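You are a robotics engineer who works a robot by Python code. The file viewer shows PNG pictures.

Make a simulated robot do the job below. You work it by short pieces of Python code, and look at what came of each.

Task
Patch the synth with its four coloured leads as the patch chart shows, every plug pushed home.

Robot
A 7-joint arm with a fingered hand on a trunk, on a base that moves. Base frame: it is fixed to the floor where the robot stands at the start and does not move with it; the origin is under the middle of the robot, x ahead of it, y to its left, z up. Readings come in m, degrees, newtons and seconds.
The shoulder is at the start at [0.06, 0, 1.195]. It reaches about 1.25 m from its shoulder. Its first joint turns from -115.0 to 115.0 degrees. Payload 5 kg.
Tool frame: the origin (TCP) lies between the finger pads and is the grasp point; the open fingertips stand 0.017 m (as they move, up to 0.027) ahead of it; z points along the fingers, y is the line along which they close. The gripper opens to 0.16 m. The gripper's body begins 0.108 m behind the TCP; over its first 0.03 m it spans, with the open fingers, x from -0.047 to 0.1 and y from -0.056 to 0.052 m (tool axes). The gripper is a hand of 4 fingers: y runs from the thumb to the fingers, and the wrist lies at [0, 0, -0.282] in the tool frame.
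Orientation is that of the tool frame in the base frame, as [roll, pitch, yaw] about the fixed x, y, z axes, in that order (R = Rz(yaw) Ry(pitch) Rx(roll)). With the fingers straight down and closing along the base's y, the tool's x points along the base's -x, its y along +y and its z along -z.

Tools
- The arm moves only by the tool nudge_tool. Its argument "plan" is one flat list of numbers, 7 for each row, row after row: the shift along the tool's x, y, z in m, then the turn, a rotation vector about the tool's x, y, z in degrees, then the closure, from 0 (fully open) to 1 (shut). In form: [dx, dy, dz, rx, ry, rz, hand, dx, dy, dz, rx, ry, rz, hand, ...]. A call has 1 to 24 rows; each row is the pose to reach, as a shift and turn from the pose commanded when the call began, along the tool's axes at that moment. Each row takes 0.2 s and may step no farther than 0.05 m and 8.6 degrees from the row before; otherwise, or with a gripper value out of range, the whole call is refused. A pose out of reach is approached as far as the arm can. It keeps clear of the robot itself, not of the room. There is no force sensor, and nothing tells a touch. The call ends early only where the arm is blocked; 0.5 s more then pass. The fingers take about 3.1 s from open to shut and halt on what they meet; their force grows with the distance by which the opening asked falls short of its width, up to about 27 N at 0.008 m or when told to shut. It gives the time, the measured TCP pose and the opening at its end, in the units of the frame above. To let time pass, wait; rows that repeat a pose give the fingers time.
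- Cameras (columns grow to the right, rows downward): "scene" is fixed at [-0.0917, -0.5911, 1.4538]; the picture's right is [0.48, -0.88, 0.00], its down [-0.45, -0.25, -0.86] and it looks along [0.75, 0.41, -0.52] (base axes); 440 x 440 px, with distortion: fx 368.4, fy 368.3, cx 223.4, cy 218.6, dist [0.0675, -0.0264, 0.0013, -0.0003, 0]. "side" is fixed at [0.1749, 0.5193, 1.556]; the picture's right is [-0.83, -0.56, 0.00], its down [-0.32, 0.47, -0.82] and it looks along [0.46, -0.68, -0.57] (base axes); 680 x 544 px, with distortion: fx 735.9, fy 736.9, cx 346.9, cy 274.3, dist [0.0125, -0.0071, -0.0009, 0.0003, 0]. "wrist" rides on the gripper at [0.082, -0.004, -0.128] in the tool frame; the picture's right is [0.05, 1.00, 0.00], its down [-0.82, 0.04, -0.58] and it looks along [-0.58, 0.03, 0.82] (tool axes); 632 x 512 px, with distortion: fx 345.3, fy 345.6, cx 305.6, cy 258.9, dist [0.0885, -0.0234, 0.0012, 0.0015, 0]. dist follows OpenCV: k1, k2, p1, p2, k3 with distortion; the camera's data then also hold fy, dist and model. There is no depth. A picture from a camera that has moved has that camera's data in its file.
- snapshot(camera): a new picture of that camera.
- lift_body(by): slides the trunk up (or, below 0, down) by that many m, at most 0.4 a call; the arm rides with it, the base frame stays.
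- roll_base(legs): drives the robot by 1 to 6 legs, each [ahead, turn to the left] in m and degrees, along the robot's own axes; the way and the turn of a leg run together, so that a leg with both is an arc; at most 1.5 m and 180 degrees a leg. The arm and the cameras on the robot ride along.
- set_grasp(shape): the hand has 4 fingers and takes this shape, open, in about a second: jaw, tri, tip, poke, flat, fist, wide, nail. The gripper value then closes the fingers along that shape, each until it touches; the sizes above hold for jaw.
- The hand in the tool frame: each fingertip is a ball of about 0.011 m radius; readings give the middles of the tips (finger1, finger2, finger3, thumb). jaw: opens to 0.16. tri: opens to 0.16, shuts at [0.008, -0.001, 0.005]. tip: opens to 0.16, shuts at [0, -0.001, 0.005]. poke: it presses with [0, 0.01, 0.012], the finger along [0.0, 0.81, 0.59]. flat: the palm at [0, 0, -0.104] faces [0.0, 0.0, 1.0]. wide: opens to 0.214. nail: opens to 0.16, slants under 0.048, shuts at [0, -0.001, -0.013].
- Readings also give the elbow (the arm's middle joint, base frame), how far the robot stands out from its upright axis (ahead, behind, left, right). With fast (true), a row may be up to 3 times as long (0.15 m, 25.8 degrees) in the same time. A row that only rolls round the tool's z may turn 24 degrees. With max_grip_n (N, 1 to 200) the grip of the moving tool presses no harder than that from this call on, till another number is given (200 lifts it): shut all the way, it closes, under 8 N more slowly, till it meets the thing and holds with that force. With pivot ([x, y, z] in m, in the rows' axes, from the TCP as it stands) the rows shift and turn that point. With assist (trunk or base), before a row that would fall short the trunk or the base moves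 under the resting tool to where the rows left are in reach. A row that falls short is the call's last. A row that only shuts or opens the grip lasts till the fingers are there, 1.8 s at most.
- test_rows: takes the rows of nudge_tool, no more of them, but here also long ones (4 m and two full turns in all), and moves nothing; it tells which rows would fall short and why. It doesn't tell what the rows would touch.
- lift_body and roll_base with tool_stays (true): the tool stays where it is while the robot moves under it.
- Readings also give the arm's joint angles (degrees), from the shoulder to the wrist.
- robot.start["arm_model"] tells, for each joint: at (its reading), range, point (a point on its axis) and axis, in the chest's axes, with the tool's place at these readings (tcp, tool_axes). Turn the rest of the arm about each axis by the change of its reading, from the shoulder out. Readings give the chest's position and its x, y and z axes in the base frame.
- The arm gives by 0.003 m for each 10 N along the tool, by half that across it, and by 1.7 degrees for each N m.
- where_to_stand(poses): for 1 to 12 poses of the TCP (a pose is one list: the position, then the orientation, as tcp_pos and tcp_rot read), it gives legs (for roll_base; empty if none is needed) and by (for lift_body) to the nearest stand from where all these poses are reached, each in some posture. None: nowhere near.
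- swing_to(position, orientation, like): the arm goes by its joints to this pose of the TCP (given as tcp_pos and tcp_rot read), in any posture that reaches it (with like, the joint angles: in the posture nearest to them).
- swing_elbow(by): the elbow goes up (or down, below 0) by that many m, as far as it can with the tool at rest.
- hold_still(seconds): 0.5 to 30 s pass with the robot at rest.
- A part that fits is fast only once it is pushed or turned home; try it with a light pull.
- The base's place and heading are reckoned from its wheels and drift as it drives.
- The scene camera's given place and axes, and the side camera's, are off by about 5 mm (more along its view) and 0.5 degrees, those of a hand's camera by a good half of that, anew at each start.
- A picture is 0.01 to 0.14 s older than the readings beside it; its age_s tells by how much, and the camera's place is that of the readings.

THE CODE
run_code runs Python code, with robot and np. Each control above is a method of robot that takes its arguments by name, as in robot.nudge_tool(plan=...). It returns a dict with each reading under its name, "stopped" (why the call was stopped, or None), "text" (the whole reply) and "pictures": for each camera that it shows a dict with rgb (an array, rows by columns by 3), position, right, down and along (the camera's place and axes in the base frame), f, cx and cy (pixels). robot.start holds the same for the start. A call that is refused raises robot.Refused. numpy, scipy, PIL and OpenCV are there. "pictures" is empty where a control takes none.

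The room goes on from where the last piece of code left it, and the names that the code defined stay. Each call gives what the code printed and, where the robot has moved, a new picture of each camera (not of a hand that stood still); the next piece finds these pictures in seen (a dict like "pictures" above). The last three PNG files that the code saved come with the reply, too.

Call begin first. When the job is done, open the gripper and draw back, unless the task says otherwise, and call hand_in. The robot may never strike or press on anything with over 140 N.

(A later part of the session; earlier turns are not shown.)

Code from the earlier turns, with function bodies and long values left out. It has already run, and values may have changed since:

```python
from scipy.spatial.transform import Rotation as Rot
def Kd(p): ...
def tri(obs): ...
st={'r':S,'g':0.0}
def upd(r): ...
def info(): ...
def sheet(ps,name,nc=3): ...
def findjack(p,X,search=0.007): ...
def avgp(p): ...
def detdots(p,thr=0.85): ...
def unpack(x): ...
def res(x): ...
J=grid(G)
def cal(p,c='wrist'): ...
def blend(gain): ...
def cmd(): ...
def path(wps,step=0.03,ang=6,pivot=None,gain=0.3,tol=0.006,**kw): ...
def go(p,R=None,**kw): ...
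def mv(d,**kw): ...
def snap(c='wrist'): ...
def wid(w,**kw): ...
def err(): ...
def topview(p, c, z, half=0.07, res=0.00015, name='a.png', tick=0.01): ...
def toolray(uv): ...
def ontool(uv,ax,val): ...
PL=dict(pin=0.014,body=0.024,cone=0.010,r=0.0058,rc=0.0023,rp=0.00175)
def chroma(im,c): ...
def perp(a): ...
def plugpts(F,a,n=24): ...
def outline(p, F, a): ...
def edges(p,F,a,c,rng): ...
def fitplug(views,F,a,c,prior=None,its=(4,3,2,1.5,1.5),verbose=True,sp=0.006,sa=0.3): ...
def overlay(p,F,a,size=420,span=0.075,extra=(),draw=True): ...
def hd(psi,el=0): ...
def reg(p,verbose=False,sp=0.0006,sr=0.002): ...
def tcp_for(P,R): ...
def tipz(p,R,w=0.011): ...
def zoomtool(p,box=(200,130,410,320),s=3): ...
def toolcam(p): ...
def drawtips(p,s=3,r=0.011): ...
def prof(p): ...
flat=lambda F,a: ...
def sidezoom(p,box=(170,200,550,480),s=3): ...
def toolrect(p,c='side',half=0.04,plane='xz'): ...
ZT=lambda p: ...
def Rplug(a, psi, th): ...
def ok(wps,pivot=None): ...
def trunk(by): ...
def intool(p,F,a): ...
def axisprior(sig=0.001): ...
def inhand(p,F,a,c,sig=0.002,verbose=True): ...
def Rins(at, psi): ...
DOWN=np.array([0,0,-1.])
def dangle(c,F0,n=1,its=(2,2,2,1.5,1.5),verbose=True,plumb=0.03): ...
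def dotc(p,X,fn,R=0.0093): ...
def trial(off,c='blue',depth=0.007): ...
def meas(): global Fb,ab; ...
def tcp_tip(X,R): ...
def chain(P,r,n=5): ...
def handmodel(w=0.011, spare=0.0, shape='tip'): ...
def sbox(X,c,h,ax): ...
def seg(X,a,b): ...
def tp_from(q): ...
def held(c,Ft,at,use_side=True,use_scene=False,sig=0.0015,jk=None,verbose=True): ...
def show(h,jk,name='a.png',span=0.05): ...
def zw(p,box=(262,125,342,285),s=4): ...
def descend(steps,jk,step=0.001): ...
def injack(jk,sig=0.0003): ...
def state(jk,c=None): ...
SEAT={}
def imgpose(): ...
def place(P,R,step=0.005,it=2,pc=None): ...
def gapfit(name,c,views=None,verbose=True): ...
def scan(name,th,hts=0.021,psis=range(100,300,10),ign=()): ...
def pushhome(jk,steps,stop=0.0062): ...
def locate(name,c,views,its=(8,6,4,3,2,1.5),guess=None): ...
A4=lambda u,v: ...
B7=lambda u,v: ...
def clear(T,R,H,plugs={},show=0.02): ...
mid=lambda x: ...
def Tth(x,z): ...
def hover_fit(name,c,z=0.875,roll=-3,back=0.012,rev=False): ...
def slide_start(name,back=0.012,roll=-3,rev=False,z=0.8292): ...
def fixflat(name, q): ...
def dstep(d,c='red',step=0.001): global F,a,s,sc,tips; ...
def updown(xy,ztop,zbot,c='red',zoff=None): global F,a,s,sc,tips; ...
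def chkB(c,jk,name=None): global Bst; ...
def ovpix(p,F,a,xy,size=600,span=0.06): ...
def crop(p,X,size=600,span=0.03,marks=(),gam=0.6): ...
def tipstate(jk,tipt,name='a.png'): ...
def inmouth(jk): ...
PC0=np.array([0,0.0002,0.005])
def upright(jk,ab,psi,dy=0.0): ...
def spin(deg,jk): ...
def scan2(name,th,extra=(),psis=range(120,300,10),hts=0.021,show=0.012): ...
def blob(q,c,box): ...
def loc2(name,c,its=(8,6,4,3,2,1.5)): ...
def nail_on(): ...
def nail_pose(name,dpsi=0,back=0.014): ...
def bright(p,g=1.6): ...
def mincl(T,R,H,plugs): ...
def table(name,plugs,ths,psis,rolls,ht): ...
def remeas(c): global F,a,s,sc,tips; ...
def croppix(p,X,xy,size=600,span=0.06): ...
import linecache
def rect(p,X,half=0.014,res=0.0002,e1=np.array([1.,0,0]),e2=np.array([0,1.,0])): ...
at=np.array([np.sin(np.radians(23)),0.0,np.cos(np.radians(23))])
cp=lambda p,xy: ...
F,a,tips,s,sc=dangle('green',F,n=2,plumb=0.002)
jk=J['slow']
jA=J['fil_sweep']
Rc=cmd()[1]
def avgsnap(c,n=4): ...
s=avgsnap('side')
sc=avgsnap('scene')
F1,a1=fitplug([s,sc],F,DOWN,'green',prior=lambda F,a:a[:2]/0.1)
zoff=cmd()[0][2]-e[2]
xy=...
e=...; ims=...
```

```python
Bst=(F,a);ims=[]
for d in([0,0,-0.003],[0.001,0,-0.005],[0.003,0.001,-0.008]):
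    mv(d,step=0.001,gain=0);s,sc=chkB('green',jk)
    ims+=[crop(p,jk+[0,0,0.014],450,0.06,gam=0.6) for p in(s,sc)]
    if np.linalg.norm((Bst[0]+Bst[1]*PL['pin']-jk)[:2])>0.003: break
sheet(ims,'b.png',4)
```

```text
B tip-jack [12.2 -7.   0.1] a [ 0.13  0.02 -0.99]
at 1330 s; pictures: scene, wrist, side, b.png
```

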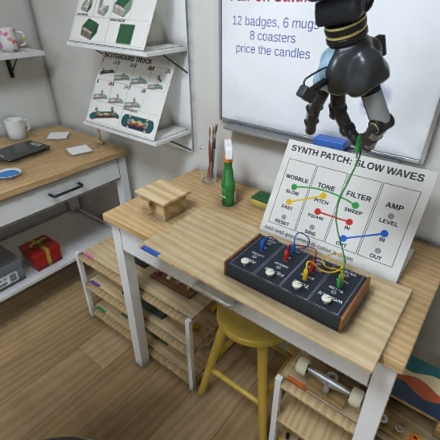

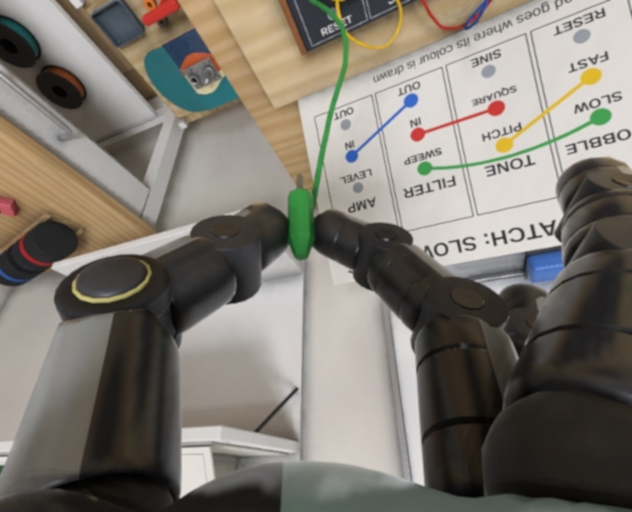

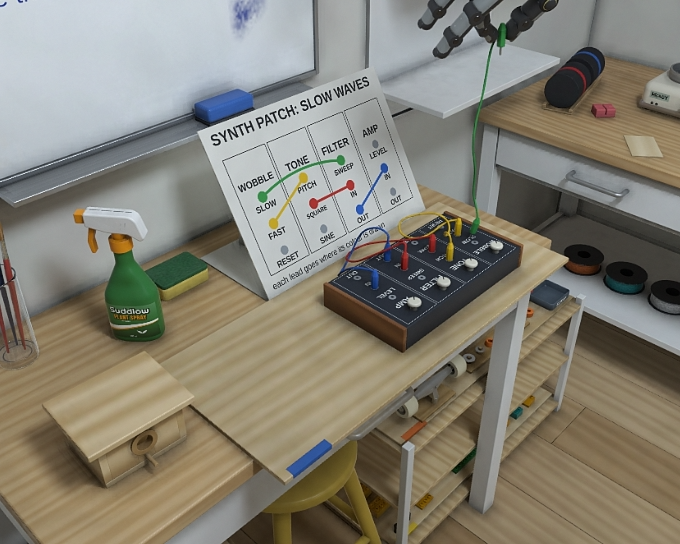

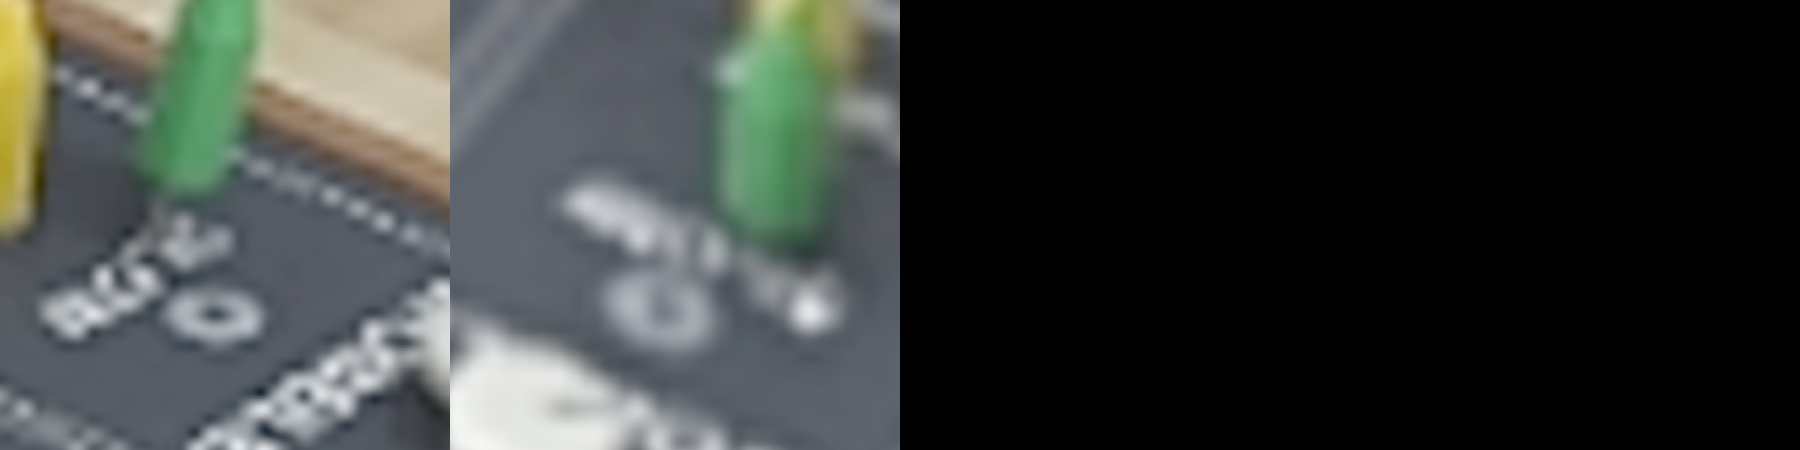

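```python
go([xy[0],xy[1],zoff+0.05],Rc,step=0.003,gain=0);upd(robot.hold_still(seconds=1.5))
s=avgsnap('side',4);sc=avgsnap('scene',4)
for n,c in(('fast','yellow'),('pitch','yellow'),('square','red'),('fil_in','red'),('amp_in','blue')):
    F_,a_=fitplug([s,sc],J[n]+[0,0,0.0003],DOWN,c,prior=lambda F,a:a[:2]/0.002,verbose=False,its=(2,2,1.5,1.5));print(n,np.round((F_-J[n])*1000,2))
for n in('slow','reset','fil_sweep','amp_level','sine'):
    o=[]
    for p in(s,sc):
        Y,scv=findjack(p,J[n],0.004);o.append((np.round((Y-J[n])[:2]*1000,2),round(float(scv),2)))
    print(n,o)
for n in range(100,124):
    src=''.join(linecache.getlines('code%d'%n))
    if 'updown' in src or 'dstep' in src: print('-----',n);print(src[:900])
```

```text
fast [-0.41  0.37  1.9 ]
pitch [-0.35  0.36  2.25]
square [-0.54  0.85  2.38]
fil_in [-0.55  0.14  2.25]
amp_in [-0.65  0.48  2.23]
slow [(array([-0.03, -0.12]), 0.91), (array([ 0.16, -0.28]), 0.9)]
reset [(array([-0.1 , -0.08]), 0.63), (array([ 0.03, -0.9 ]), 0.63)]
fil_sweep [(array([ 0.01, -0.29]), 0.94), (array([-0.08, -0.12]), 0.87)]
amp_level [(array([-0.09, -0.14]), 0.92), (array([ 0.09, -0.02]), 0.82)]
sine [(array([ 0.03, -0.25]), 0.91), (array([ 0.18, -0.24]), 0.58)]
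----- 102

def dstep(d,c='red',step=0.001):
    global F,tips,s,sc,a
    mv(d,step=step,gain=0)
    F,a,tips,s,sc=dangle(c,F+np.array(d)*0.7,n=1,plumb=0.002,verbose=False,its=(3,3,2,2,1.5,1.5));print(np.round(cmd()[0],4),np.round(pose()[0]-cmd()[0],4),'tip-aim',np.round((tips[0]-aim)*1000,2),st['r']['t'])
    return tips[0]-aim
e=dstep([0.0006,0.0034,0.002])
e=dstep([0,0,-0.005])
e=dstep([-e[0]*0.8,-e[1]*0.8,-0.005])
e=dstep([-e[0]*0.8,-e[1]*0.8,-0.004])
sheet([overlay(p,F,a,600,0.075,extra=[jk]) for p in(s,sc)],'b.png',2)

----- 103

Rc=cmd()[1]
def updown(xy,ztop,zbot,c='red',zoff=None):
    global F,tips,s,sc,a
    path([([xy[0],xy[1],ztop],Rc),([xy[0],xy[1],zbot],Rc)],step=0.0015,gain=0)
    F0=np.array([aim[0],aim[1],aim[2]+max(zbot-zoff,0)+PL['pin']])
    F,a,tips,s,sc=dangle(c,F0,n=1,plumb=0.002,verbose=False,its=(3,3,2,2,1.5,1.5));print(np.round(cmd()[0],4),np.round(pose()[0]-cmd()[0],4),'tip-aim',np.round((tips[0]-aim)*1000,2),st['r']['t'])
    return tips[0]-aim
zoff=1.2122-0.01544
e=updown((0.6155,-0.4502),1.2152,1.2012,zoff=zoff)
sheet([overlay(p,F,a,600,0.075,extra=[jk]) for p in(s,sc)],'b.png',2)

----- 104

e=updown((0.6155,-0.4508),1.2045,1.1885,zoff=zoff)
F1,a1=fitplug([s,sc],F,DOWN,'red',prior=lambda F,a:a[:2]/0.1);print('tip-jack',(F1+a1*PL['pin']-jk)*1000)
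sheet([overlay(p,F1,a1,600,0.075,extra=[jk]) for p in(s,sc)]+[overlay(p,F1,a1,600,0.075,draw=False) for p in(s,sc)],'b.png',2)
at 1336 s; pictures: scene, wrist, side
```

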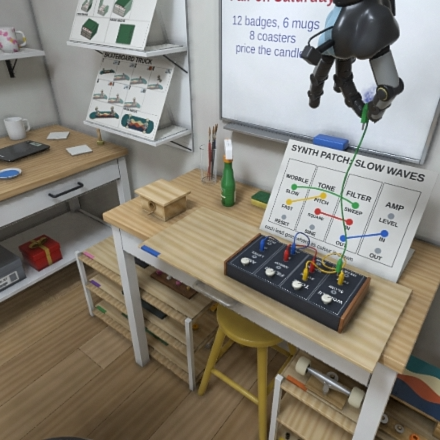

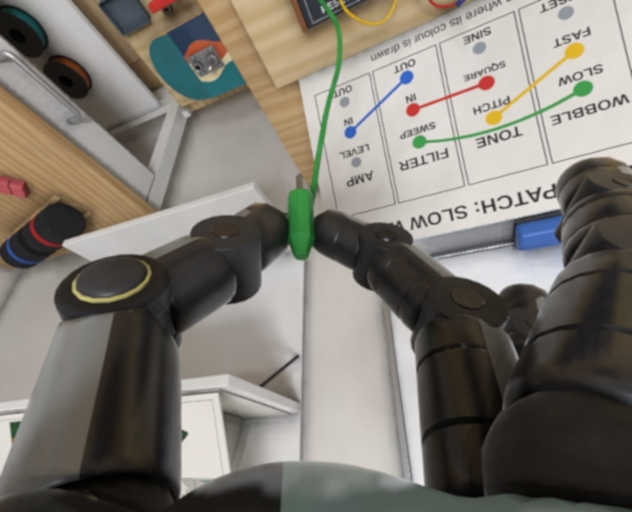

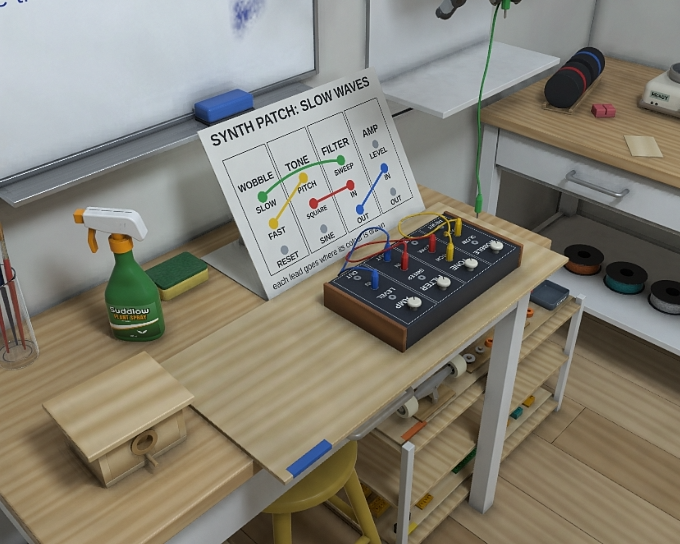

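```python
aim=jk+np.array([-0.0004,0.0003,0.0])
go([xy[0],xy[1],zoff+0.054],Rc,step=0.002,gain=0);go([xy[0],xy[1],zoff+0.016],Rc,step=0.003,gain=0)
for zb in(0.008,0.006,0.0045):
    e=updown(xy,zoff+zb+0.009,zoff+zb,'green',zoff)
    upd(robot.hold_still(seconds=0.5));e=remeas('green')
    if np.linalg.norm(e[:2])>0.0004: xy=xy-e[:2]*0.8
sheet([overlay(p,F,a,600,0.075,extra=[jk]) for p in(s,sc)],'b.png',2)
```

```text
[ 0.5995 -0.5074  1.238 ] [-0.0009  0.     -0.0002] tip-aim [-0.28  0.02  7.89] 1341.9
  again [-0.1  -0.05  7.86]
[ 0.5995 -0.5074  1.236 ] [-0.0013  0.0014  0.0012] tip-aim [-0.24 -0.08  6.06] 1345.5
  again [-0.23 -0.02  6.08]
[ 0.5995 -0.5074  1.2345] [-0.0003  0.0003  0.0005] tip-aim [0.14 0.39 4.36] 1348.8
  again [0.31 0.4  4.23]
at 1350 s; pictures: scene, wrist, side, b.png
```

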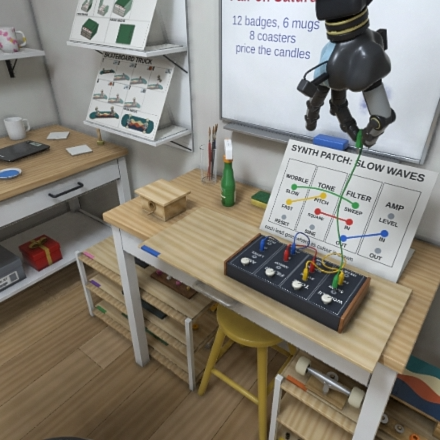

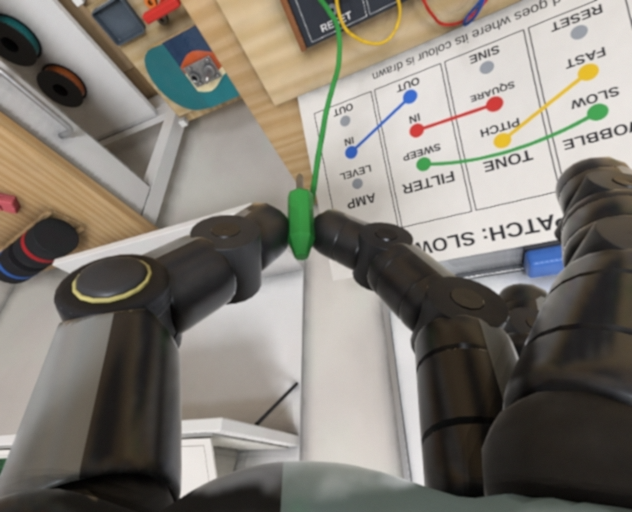

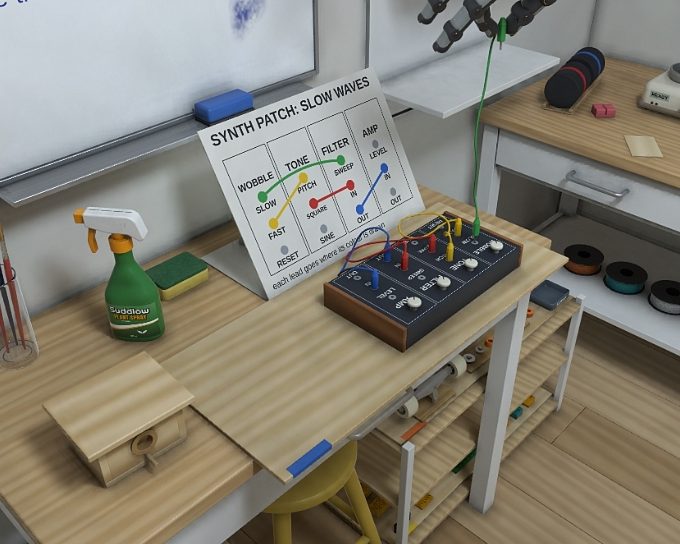

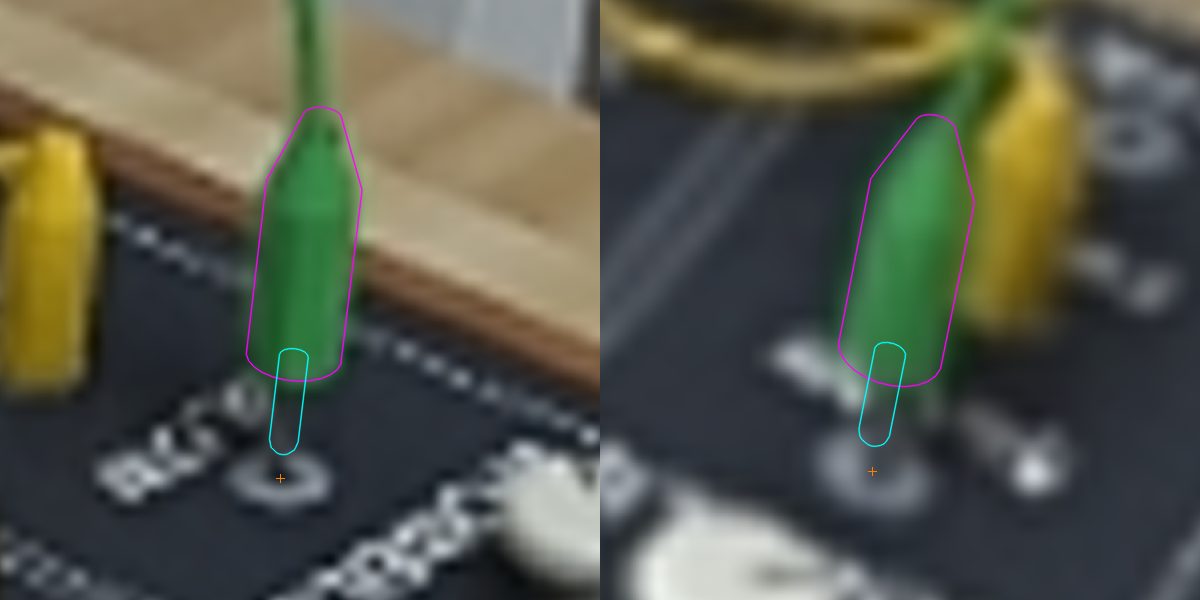

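```python
xy=np.array([0.5995,-0.5074])
path([([xy[0],xy[1],zoff+0.010],Rc),([xy[0],xy[1],zoff+0.003],Rc),],step=0.001,gain=0)
ims=[];Bst=(aim+[0,0,0.003+PL['pin']],DOWN)
for zb in(0.0015,0.0003,-0.0008,-0.002,-0.0035,-0.005):
    go([xy[0],xy[1],zoff+zb],Rc,step=0.0004,gain=0)
    s=cal(snap('side'),'side');sc=cal(snap('scene'),'scene')
    Bst=fitplug([s,sc],*Bst,'green',prior=lambda F,a:a[:2]/0.05,verbose=False,its=(3,2,2,1.5,1.5));F1,a1=Bst
    print(zb,'tip-aim',np.round((F1+a1*PL['pin']-aim)*1000,1),'a',np.round(a1,2),st['r']['t'])
    ims+=[crop(p,jk+[0,0,0.018],330,0.06,gam=0.6) for p in(s,sc)]
    if np.linalg.norm((F1+a1*PL['pin']-aim)[:2])>0.004: break
sheet(ims[0::2]+[np.zeros_like(ims[0])]*(6-len(ims)//2)+ims[1::2],'b.png',6)
```

```text
0.0015 tip-aim [-0.2  0.3  1.4] a [-0.01 -0.   -1.  ] 1353.9
0.0003 tip-aim [-0.3  0.2  0.4] a [-0.02  0.   -1.  ] 1355.0
-0.0008 tip-aim [20.8  4.3  1.3] a [ 0.16  0.06 -0.99] 1355.9
at 1356 s; pictures: scene, wrist, side, b.png
```

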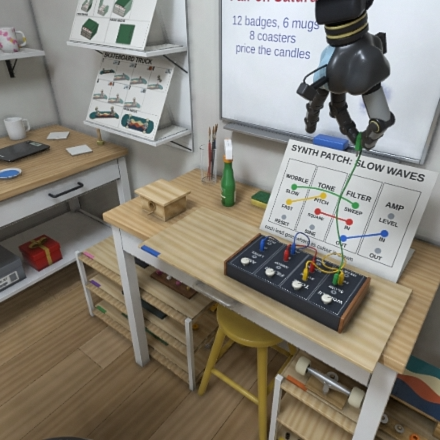

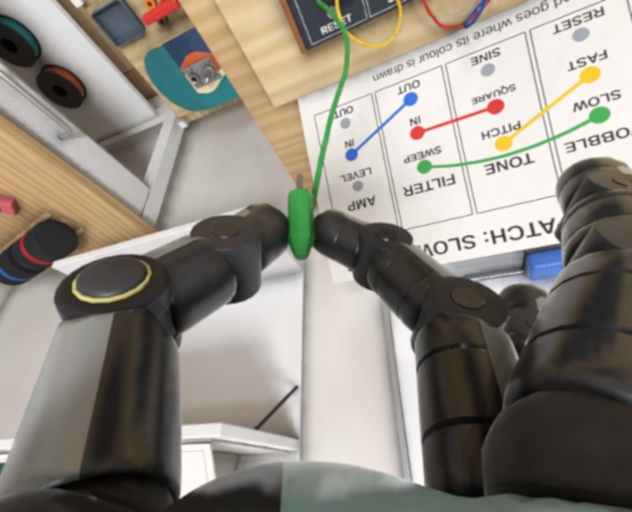

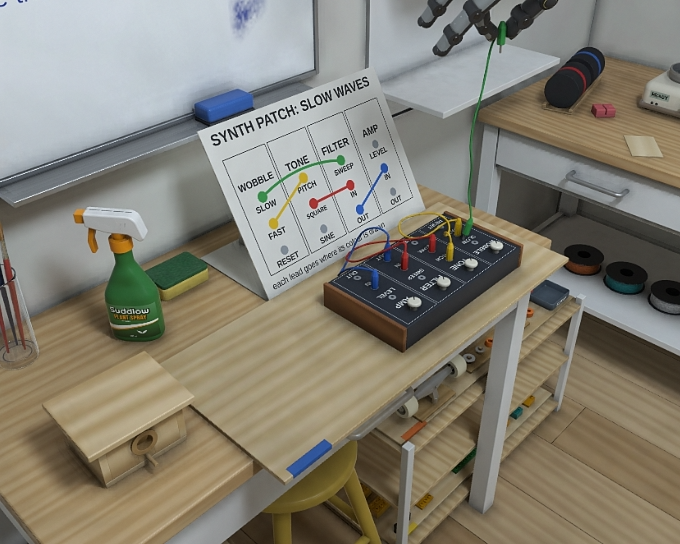

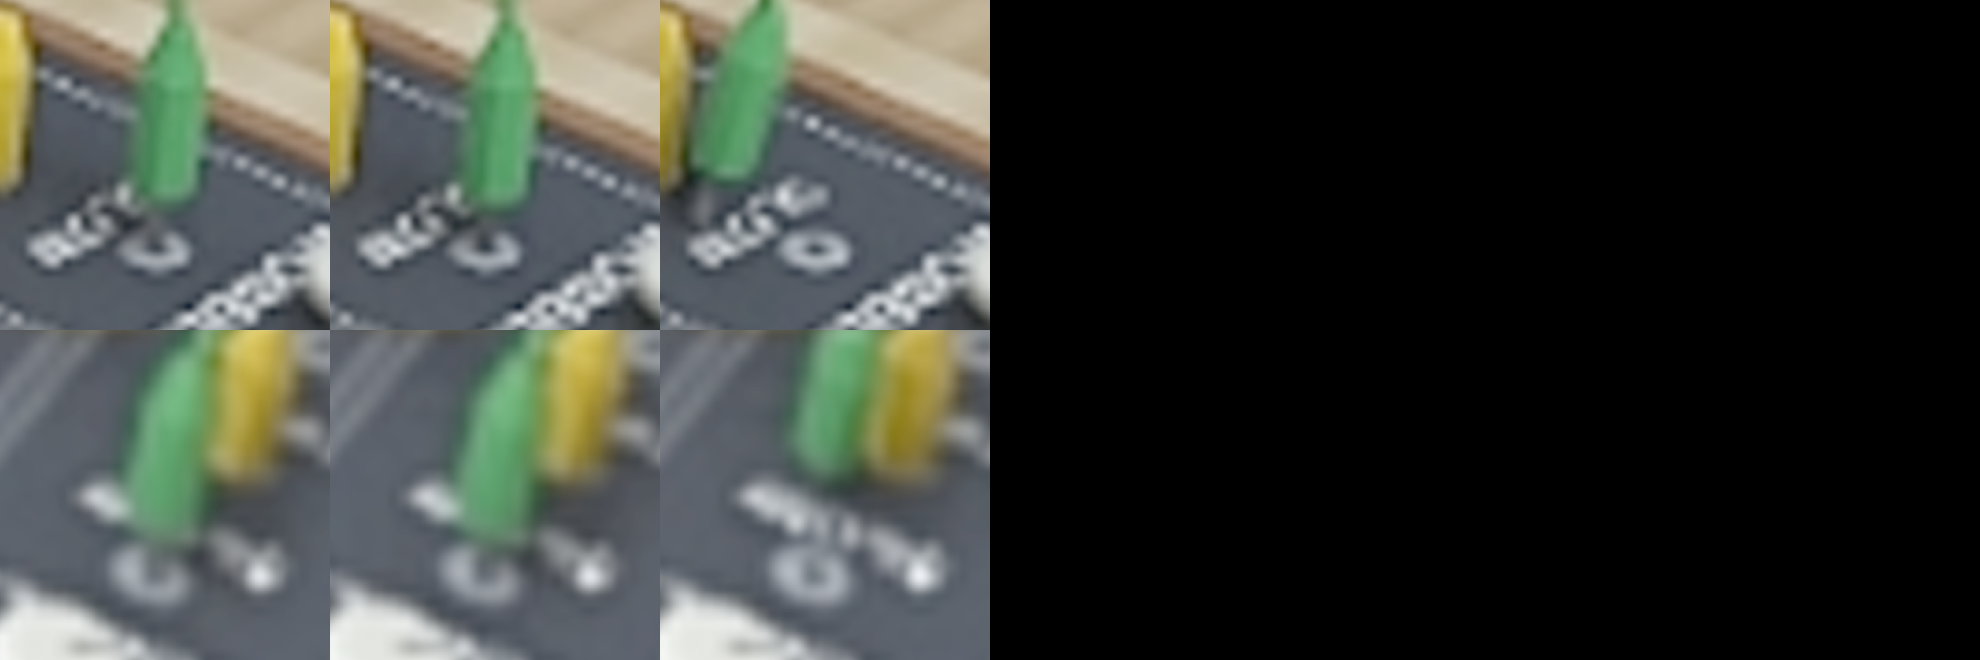

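```python
def attempt(dxy,step,zb,rest=False):
    global xy,Bst,s,sc,F
    go([xy[0],xy[1],zoff+0.022],Rc,step=0.003,gain=0);upd(robot.hold_still(seconds=2))
    for i in range(3):
        e=updown(xy,zoff+0.027 if i==0 else zoff+0.016,zoff+0.007,'green',zoff);upd(robot.hold_still(seconds=0.5));e=remeas('green')
        d=e[:2]-np.array(dxy)
        if np.linalg.norm(d)<0.0003: break
        if np.linalg.norm(d)<0.008: xy=xy-d*0.85
    path([([xy[0],xy[1],zoff+0.012],Rc),([xy[0],xy[1],zoff+0.004],Rc)],step=0.0015,gain=0)
    if rest:
        go([xy[0],xy[1],zoff-0.0002],Rc,step=0.001,gain=0);upd(robot.hold_still(seconds=1.5));F=aim+[0,0,PL['pin']];remeas('green')
    go([xy[0],xy[1],zoff+zb],Rc,step=step,gain=0);upd(robot.hold_still(seconds=1.0))
    s=cal(snap('side'),'side');sc=cal(snap('scene'),'scene')
    Bst=fitplug([s,sc],aim+[0,0,PL['pin']],DOWN,'green',prior=lambda F,a:a[:2]/0.3,verbose=False,its=(2,2,2,2,2,2,2,1.5,1.5));F1,a1=Bst
    t=F1+a1*PL['pin']-aim;print('RESULT',dxy,'tip-aim',np.round(t*1000,1),'a',np.round(a1,2))
    return t,[crop(p,jk+[0,0,0.018],450,0.08,gam=0.6) for p in(s,sc)]
t,ims=attempt((0.0004,0.0),0.0015,-0.008)
sheet(ims,'b.png',2)
```

```text
[ 0.5995 -0.5074  1.237 ] [-0.0014  0.0014 -0.0003] tip-aim [0.56 0.39 7.39] 1364.4
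  again [0.4  0.47 7.45]
[ 0.5995 -0.5078  1.237 ] [-0.0013  0.0015 -0.0007] tip-aim [0.27 0.14 6.99] 1368.5
  again [0.28 0.16 7.02]
RESULT (0.0004, 0.0) tip-aim [-0.1 -0.5 -0.7] a [-0.1   0.07 -0.99]
at 1375 s; pictures: scene, wrist, side, b.png
```

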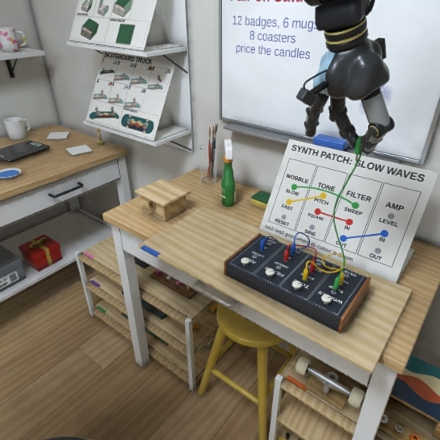

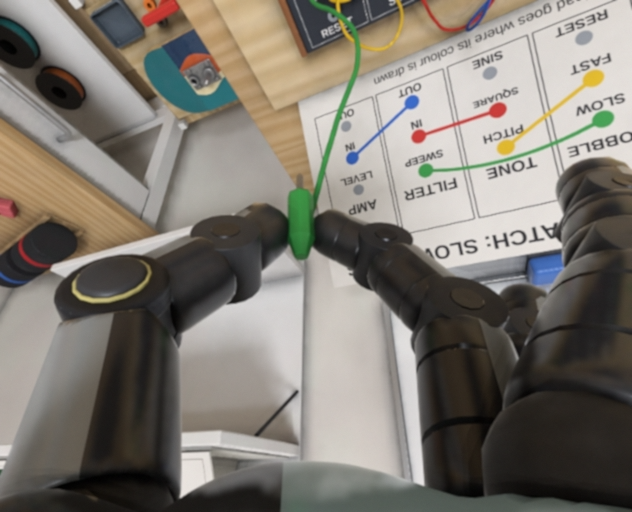

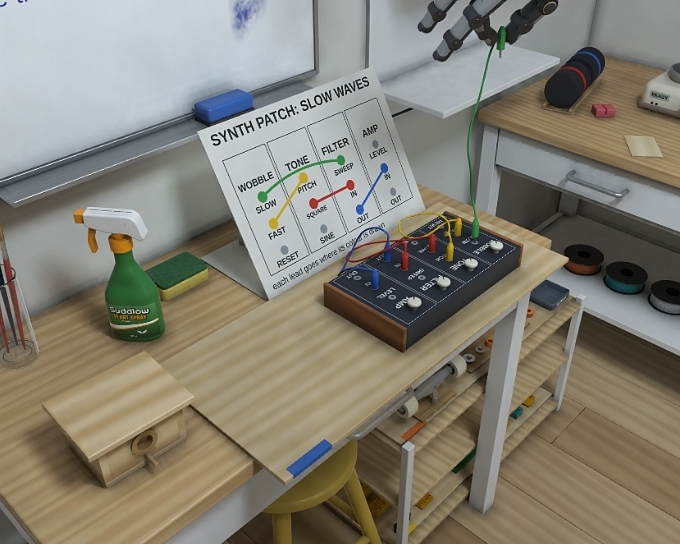

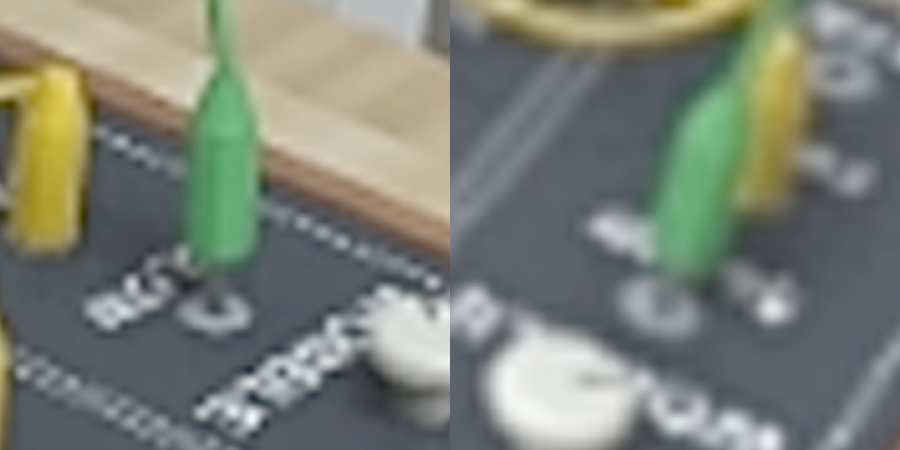

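```python
wp=[([0.604,-0.506,1.21],Rc),([0.625,-0.495,1.18],Rc),([0.655,-0.475,1.14],Rc),([0.68,-0.45,1.095],Rc)]
print(ok(wp+[([0.675,-0.41,1.04],Rc),([0.65,-0.385,0.99],Rc),(tcp_for(jA+[0,0,0.02],Rc),Rc)]))
ims=[]
for i,x in enumerate(wp):
    path([x],step=0.0025 if i==0 else 0.005,gain=0);s,sc=chkB('green',jk);ims.append(sidezoom(s,(340,20,600,290),1.8));info()
    if np.linalg.norm((Bst[0]+Bst[1]*PL['pin']-jk)[:2])>0.004: break
sheet(ims,'a.png',4)
```

```text
True
B tip-jack [-0.5 -0.3 -0.7] a [-0.12  0.12 -0.99]
t 1376.1 pos [0.6038, -0.5058, 1.2102] rot [179.9, 23.0, 143.6] w 0.0081 q [57.2, 42.4, 16.8, 108.4, -43.7, 10.2, -58.7] elbow [0.2711, -0.301, 1.8383] chest z 1.4977
B tip-jack [-1.   0.1 -0.6] a [-0.14  0.13 -0.98]
t 1378.2 pos [0.6229, -0.4947, 1.1809] rot [179.9, 23.0, 143.6] w 0.0081 q [51.7, 45.3, 12.3, 106.8, -44.0, 7.8, -55.7] elbow [0.3045, -0.2964, 1.8181] chest z 1.4977
B tip-jack [-0.9 -0.  -0.6] a [-0.14  0.13 -0.98]
t 1381.1 pos [0.6538, -0.4745, 1.14] rot [179.9, 23.0, 143.6] w 0.0081 q [44.2, 49.3, 6.7, 104.4, -43.3, 4.8, -52.0] elbow [0.3551, -0.2797, 1.7907] chest z 1.4977
B tip-jack [-0.8 -0.1 -0.7] a [-0.13  0.13 -0.98]
t 1384.0 pos [0.6786, -0.4495, 1.095] rot [179.9, 23.0, 143.6] w 0.0081 q [36.8, 53.7, 1.0, 102.4, -41.5, 1.1, -48.6] elbow [0.403, -0.256, 1.7577] chest z 1.4977
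at 1384 s; pictures: scene, wrist, side, a.png
```

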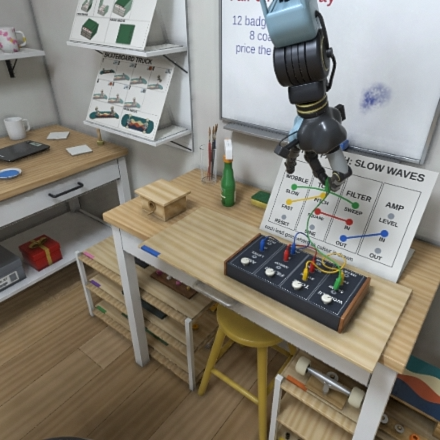

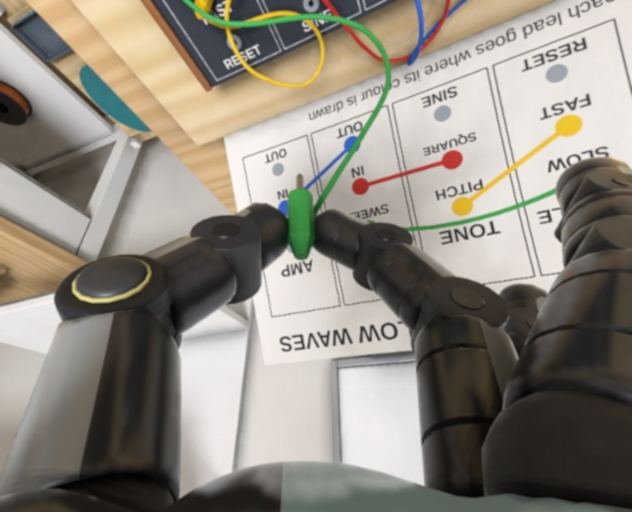

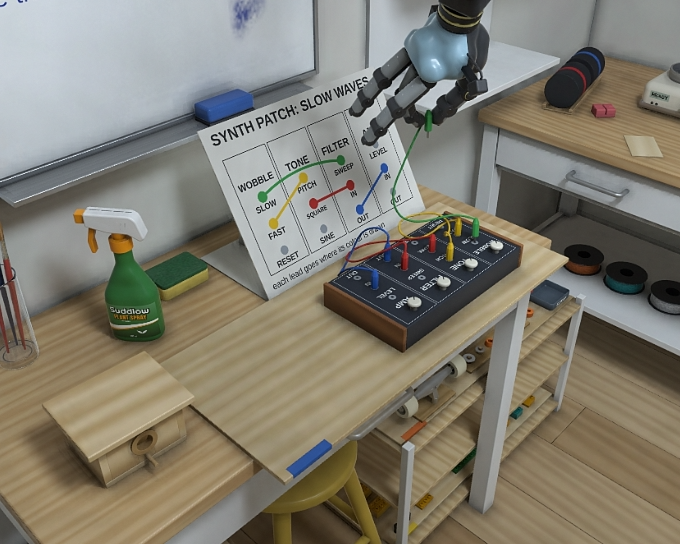

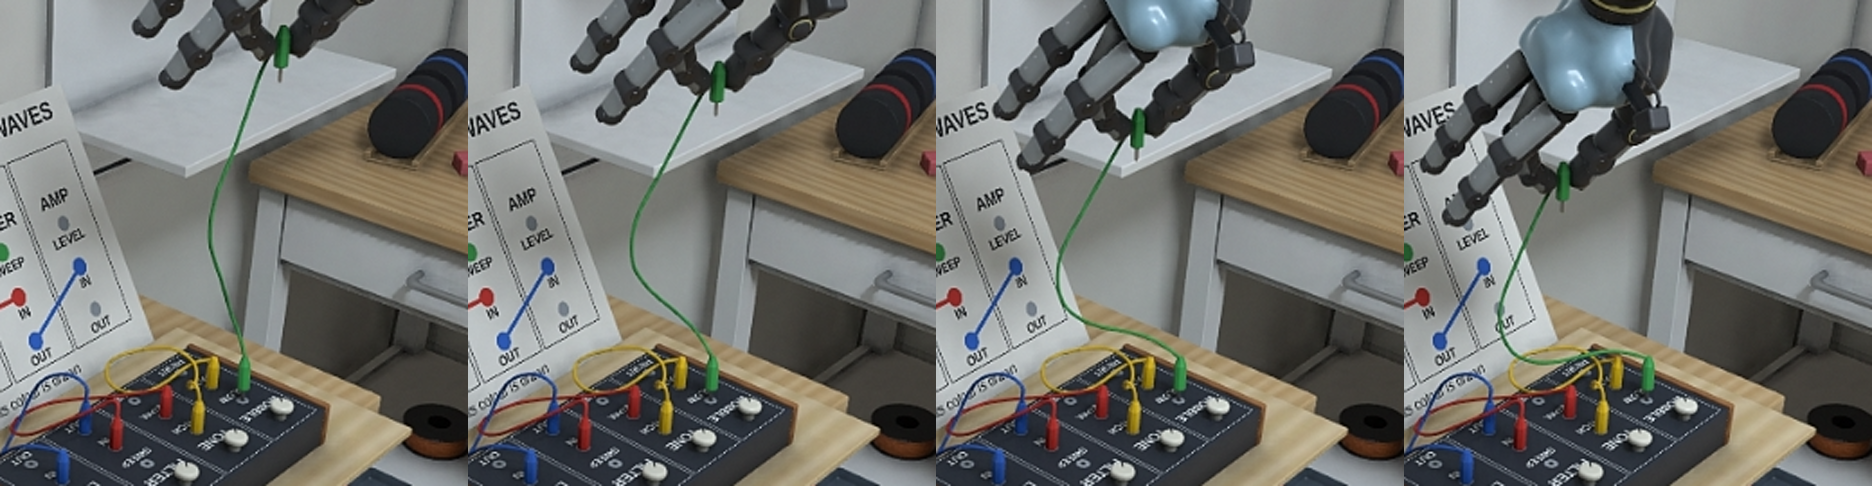

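```python
ims=[]
for x in [([0.68,-0.42,1.045],Rc),([0.665,-0.395,1.0],Rc),([0.645,-0.378,0.975],Rc)]:
    path([x],step=0.005,gain=0);s,sc=chkB('green',jk);ims.append(sidezoom(s,(290,80,550,330),2));info()
    if np.linalg.norm((Bst[0]+Bst[1]*PL['pin']-jk)[:2])>0.004: break
sheet(ims,'b.png',3)
w=snap();q=reg(w,True);tp,tR=tp_from(q);s=avgsnap('side',3);sc=avgsnap('scene',3)
Xb=tp+tR@(PC0+at*0.031)
sheet([crop(p,Xb,640,0.08,[(Xb,(0,255,255)),(tp+tR@PC0,(255,0,255))],gam=0.7) for p in(q,s,sc)],'a.png',3)
```

```text
B tip-jack [-0.5 -0.2 -0.7] a [-0.12  0.13 -0.98]
t 1386.9 pos [0.6793, -0.4211, 1.0457] rot [179.9, 23.0, 143.7] w 0.0081 q [29.1, 58.1, -6.0, 102.9, -38.1, -5.1, -46.2] elbow [0.449, -0.2229, 1.7277] chest z 1.4977
B tip-jack [-0.6 -0.3 -0.8] a [-0.12  0.13 -0.98]
t 1389.4 pos [0.6637, -0.3952, 1.0004] rot [179.9, 23.0, 143.7] w 0.0081 q [23.2, 62.5, -11.5, 104.7, -33.9, -11.6, -45.5] elbow [0.4836, -0.1893, 1.6915] chest z 1.4977
B tip-jack [-0.2 -0.3 -0.7] a [-0.1   0.11 -0.99]
t 1391.4 pos [0.6423, -0.3769, 0.9761] rot [179.9, 23.0, 143.7] w 0.0081 q [20.0, 64.9, -14.5, 107.0, -30.8, -16.3, -45.8] elbow [0.4984, -0.1706, 1.6725] chest z 1.4977
reg 7 [ 0.7905 -0.3065  0.3301 -1.5687 -0.647  -0.0465] 0.14
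at 1391 s; pictures: scene, wrist, side, b.png, a.png
```

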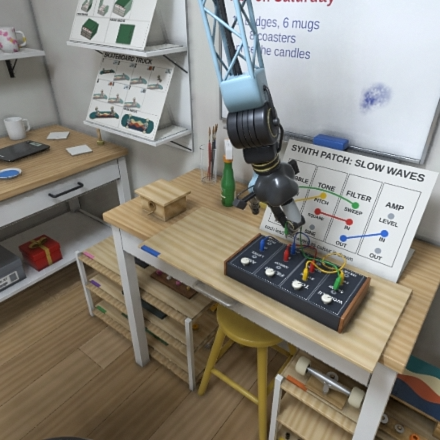

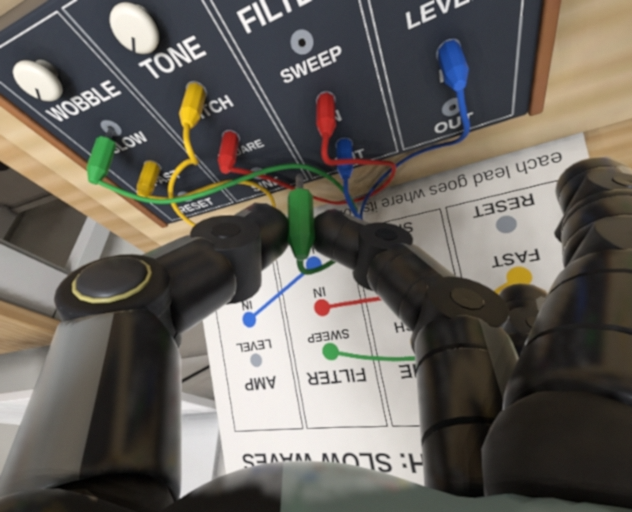

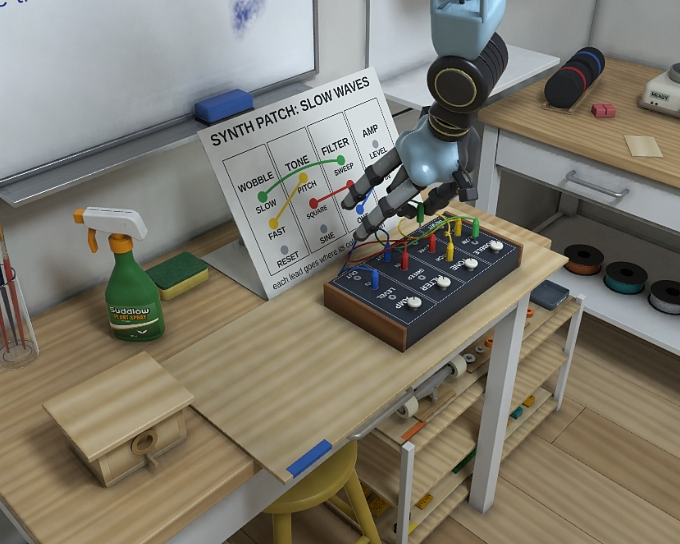

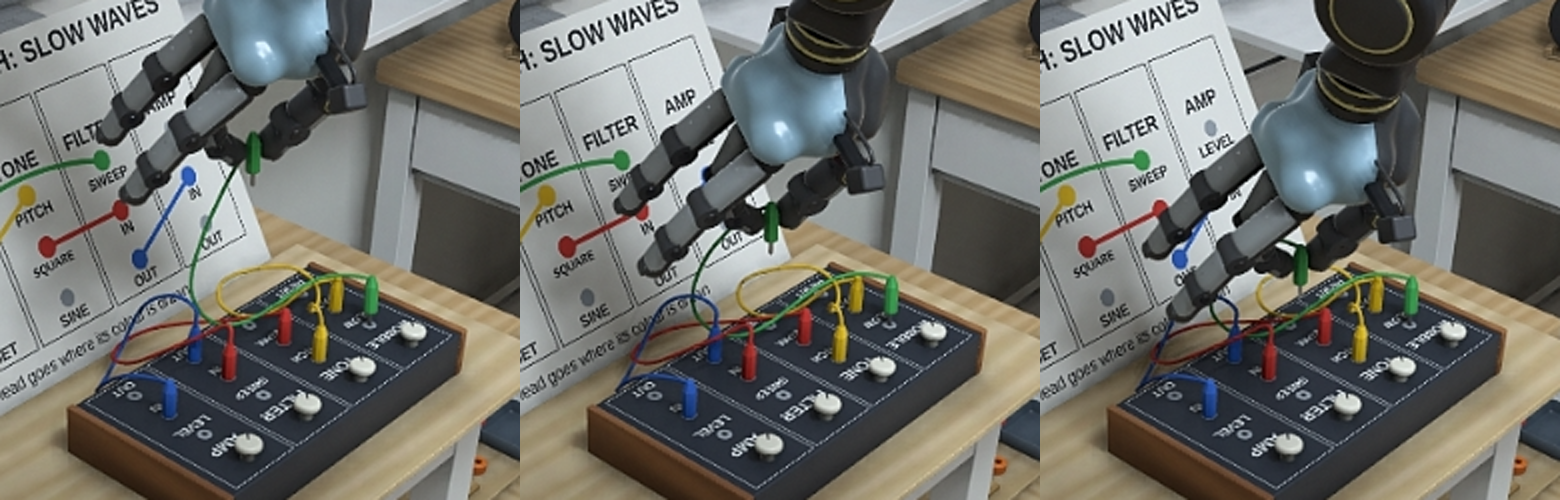

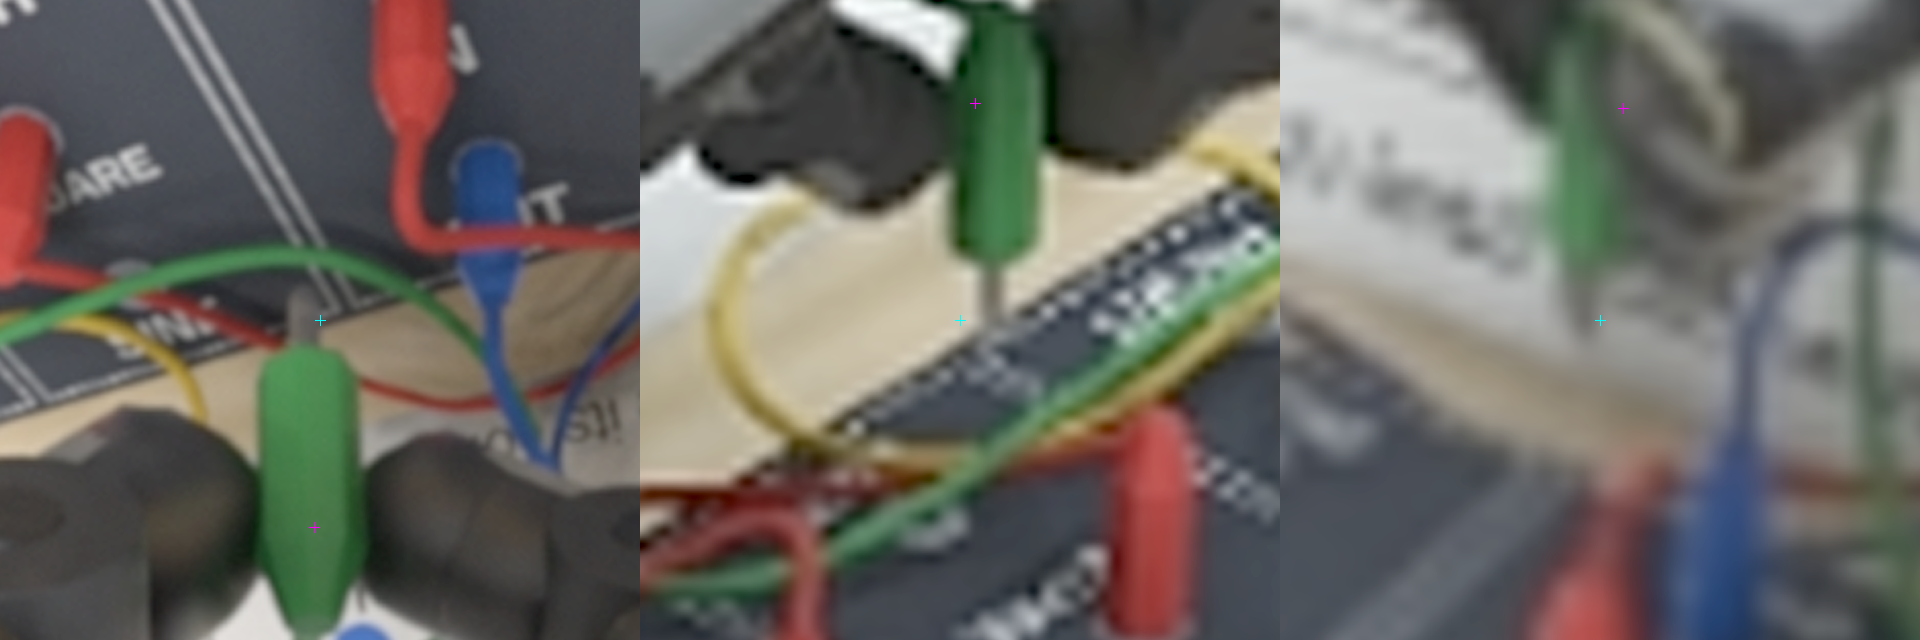

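```python
cp=lambda p,xy:(p,croppix(p,Xb,xy,640,0.08))
obs=[cp(q,(304,300)),cp(s,(352,322)),cp(sc,(303,325))]
for ob in(obs[:2],[obs[0],obs[2]],obs):
    X,e=tri(ob);ball=tR.T@(X-tp);d=ball-PC0;print(np.round(e,4),np.round(ball*1000,1),np.linalg.norm(d),np.degrees(np.arctan2(d[0],d[2])))
Xs,e=tri([cp(q,(313,540)),cp(s,(358,85)),cp(sc,(300,85))]);print('shoulder',np.round(tR.T@(Xs-tp)*1000,1),e)
a_=(X-Xs)/np.linalg.norm(X-Xs);print('axis world',a_,np.linalg.norm(X-Xs))
F_,a2=fitplug([q,s],X-a_*0.0122,a_,'green',sa=0.1,sp=0.002,its=(2,2,1.5,1.5),prior=lambda F,a:np.cross(X-F,a)/0.0004)
print('axis tool',tR.T@a_,tR.T@a2,np.degrees(np.arctan2((tR.T@a2)[0],(tR.T@a2)[2])))
sheet([overlay(p,F_,a2,600,0.07) for p in(q,s,sc)],'a.png',3)
```

```text
[0.0001 0.0001] [16.  -1.8 29.6] 0.029399418921558538 32.98382655544075
[0.0003 0.0003] [15.4 -1.8 30.5] 0.0298612387594805 31.183588983272383
[0.0004 0.0001 0.0003] [15.5 -2.  30.2] 0.029692239651433566 31.530687131590593
shoulder [ 3.6  0.1 -2.8] [0.0005, 0.0002, 0.0007]
axis world [ 0.0116 -0.0805 -0.9967] 0.03520670495113724
green F [ 0.6414 -0.376   0.9542] a [ 0.0332 -0.0691 -0.9971] psi -64.3 el -85.6 med 0.29 n [32, 41] sd [0.29 0.24 0.31] [0.6 0.9]
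axis tool [ 0.3387 -0.0596  0.939 ] [ 0.3291 -0.0377  0.9436] 19.226059529301978
at 1391 s; pictures: a.png
```

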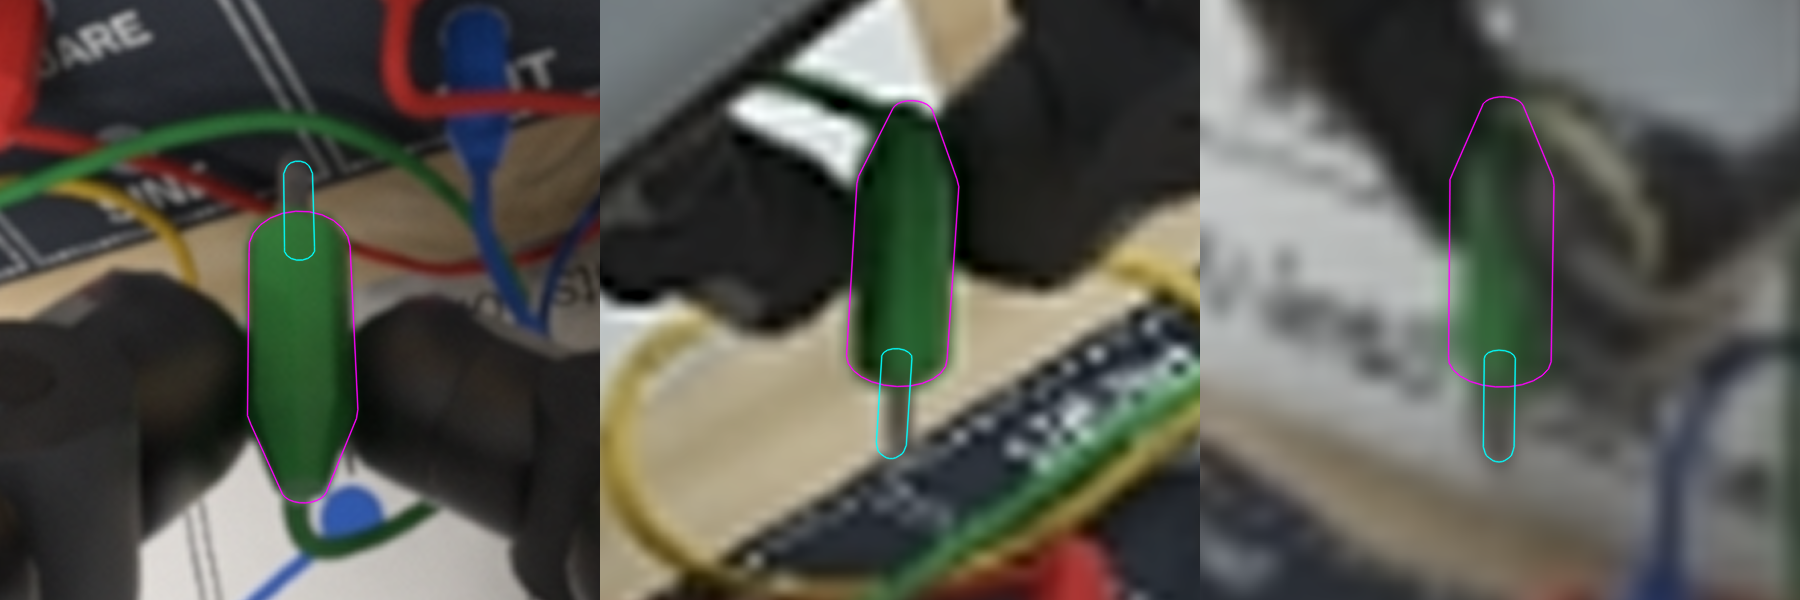

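```python
at=np.array([0.333,-0.045,0.942]);at/=np.linalg.norm(at);ball=np.array([0.0156,-0.0019,0.0301]);tipt=ball+at*PL['rp'];Ft=tipt-at*PL['pin']
pl=dict(SEAT);pl['B']=Bst
for ps in(132,136,140,144,148,152):
    Rh=Rins(at,ps);print(ps,np.round(Rot.from_matrix(Rh).as_euler('xyz',degrees=True),1),clear(tcp_tip(jA+[0,0,-0.0065],Rh),Rh,handmodel(0.009,0.6),pl,0.016),'|',clear(tcp_tip(jA+[0,0,-0.0065],Rh),Rh,handmodel(0.018,0),pl,0.016))
print(st['r']['fingertips'])
```

```text
132 [177.3  19.4 123.8] fil_in:6(finger) amp_in:7(sp1) synth:8(thumb) knobF:13(thumb) | fil_in:5(finger) synth:8(thumb) knobF:13(thumb)
136 [177.3  19.4 127.8] amp_in:7(sp1) fil_in:7(finger) synth:8(thumb) knobF:15(thumb) | fil_in:6(finger) synth:8(thumb) knobF:14(thumb)
140 [177.3  19.4 131.8] amp_in:8(sp1) synth:8(thumb) fil_in:9(finger) knobF:16(thumb) | fil_in:8(finger) synth:8(thumb) knobF:16(thumb)
144 [177.3  19.4 135.8] synth:8(thumb) fil_in:10(finger) amp_in:10(sp1) | synth:8(thumb) fil_in:9(finger)
148 [177.3  19.4 139.8] synth:8(thumb) fil_in:11(finger) amp_in:14(sp1) | synth:8(thumb) fil_in:11(finger)
152 [177.3  19.4 143.8] synth:8(thumb) fil_in:12(finger) | synth:8(thumb) fil_in:12(finger)
[[0.03, 0.1068, -0.0025], [-0.0004, 0.0126, 0.0058], [-0.0303, 0.107, -0.0018], [0.0001, -0.0165, 0.0031]]
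at 1391 s; pictures: none, as the robot has not moved
```

```python
Rh=Rins(at,152)
path([(tcp_tip(jA+[0.003,0,0.06],Rh),Rh),(tcp_tip(jA+[0,0,0.014],Rh),Rh)],step=0.004,ang=1.5,gain=0);e=tipstate(jA,tipt,None);chkB('green',jk)
mv(np.array([0,0,0.004])-e,step=0.002,gain=0);e=tipstate(jA,tipt);info();chkB('green',jk)
```

```text
tip-jack [-1.63  1.99 13.97] img-cmd [-1.65  1.8  -0.04]
B tip-jack [-15.1  -2.3   5.5] a [-0.43 -0.26 -0.86]
tip-jack [ 0.58 -0.44  4.57] img-cmd [-1.11  1.37  0.53]
t 1397.2 pos [0.6312, -0.3718, 0.8946] rot [177.0, 19.2, 143.3] w 0.0081 q [25.6, 72.6, -9.7, 100.9, -35.1, -15.8, -45.2] elbow [0.4959, -0.2188, 1.6064] chest z 1.4977
B tip-jack [-4.3 -0.3  1.1] a [-0.12 -0.2  -0.97]
at 1397 s; pictures: scene, wrist, side, a.png
```

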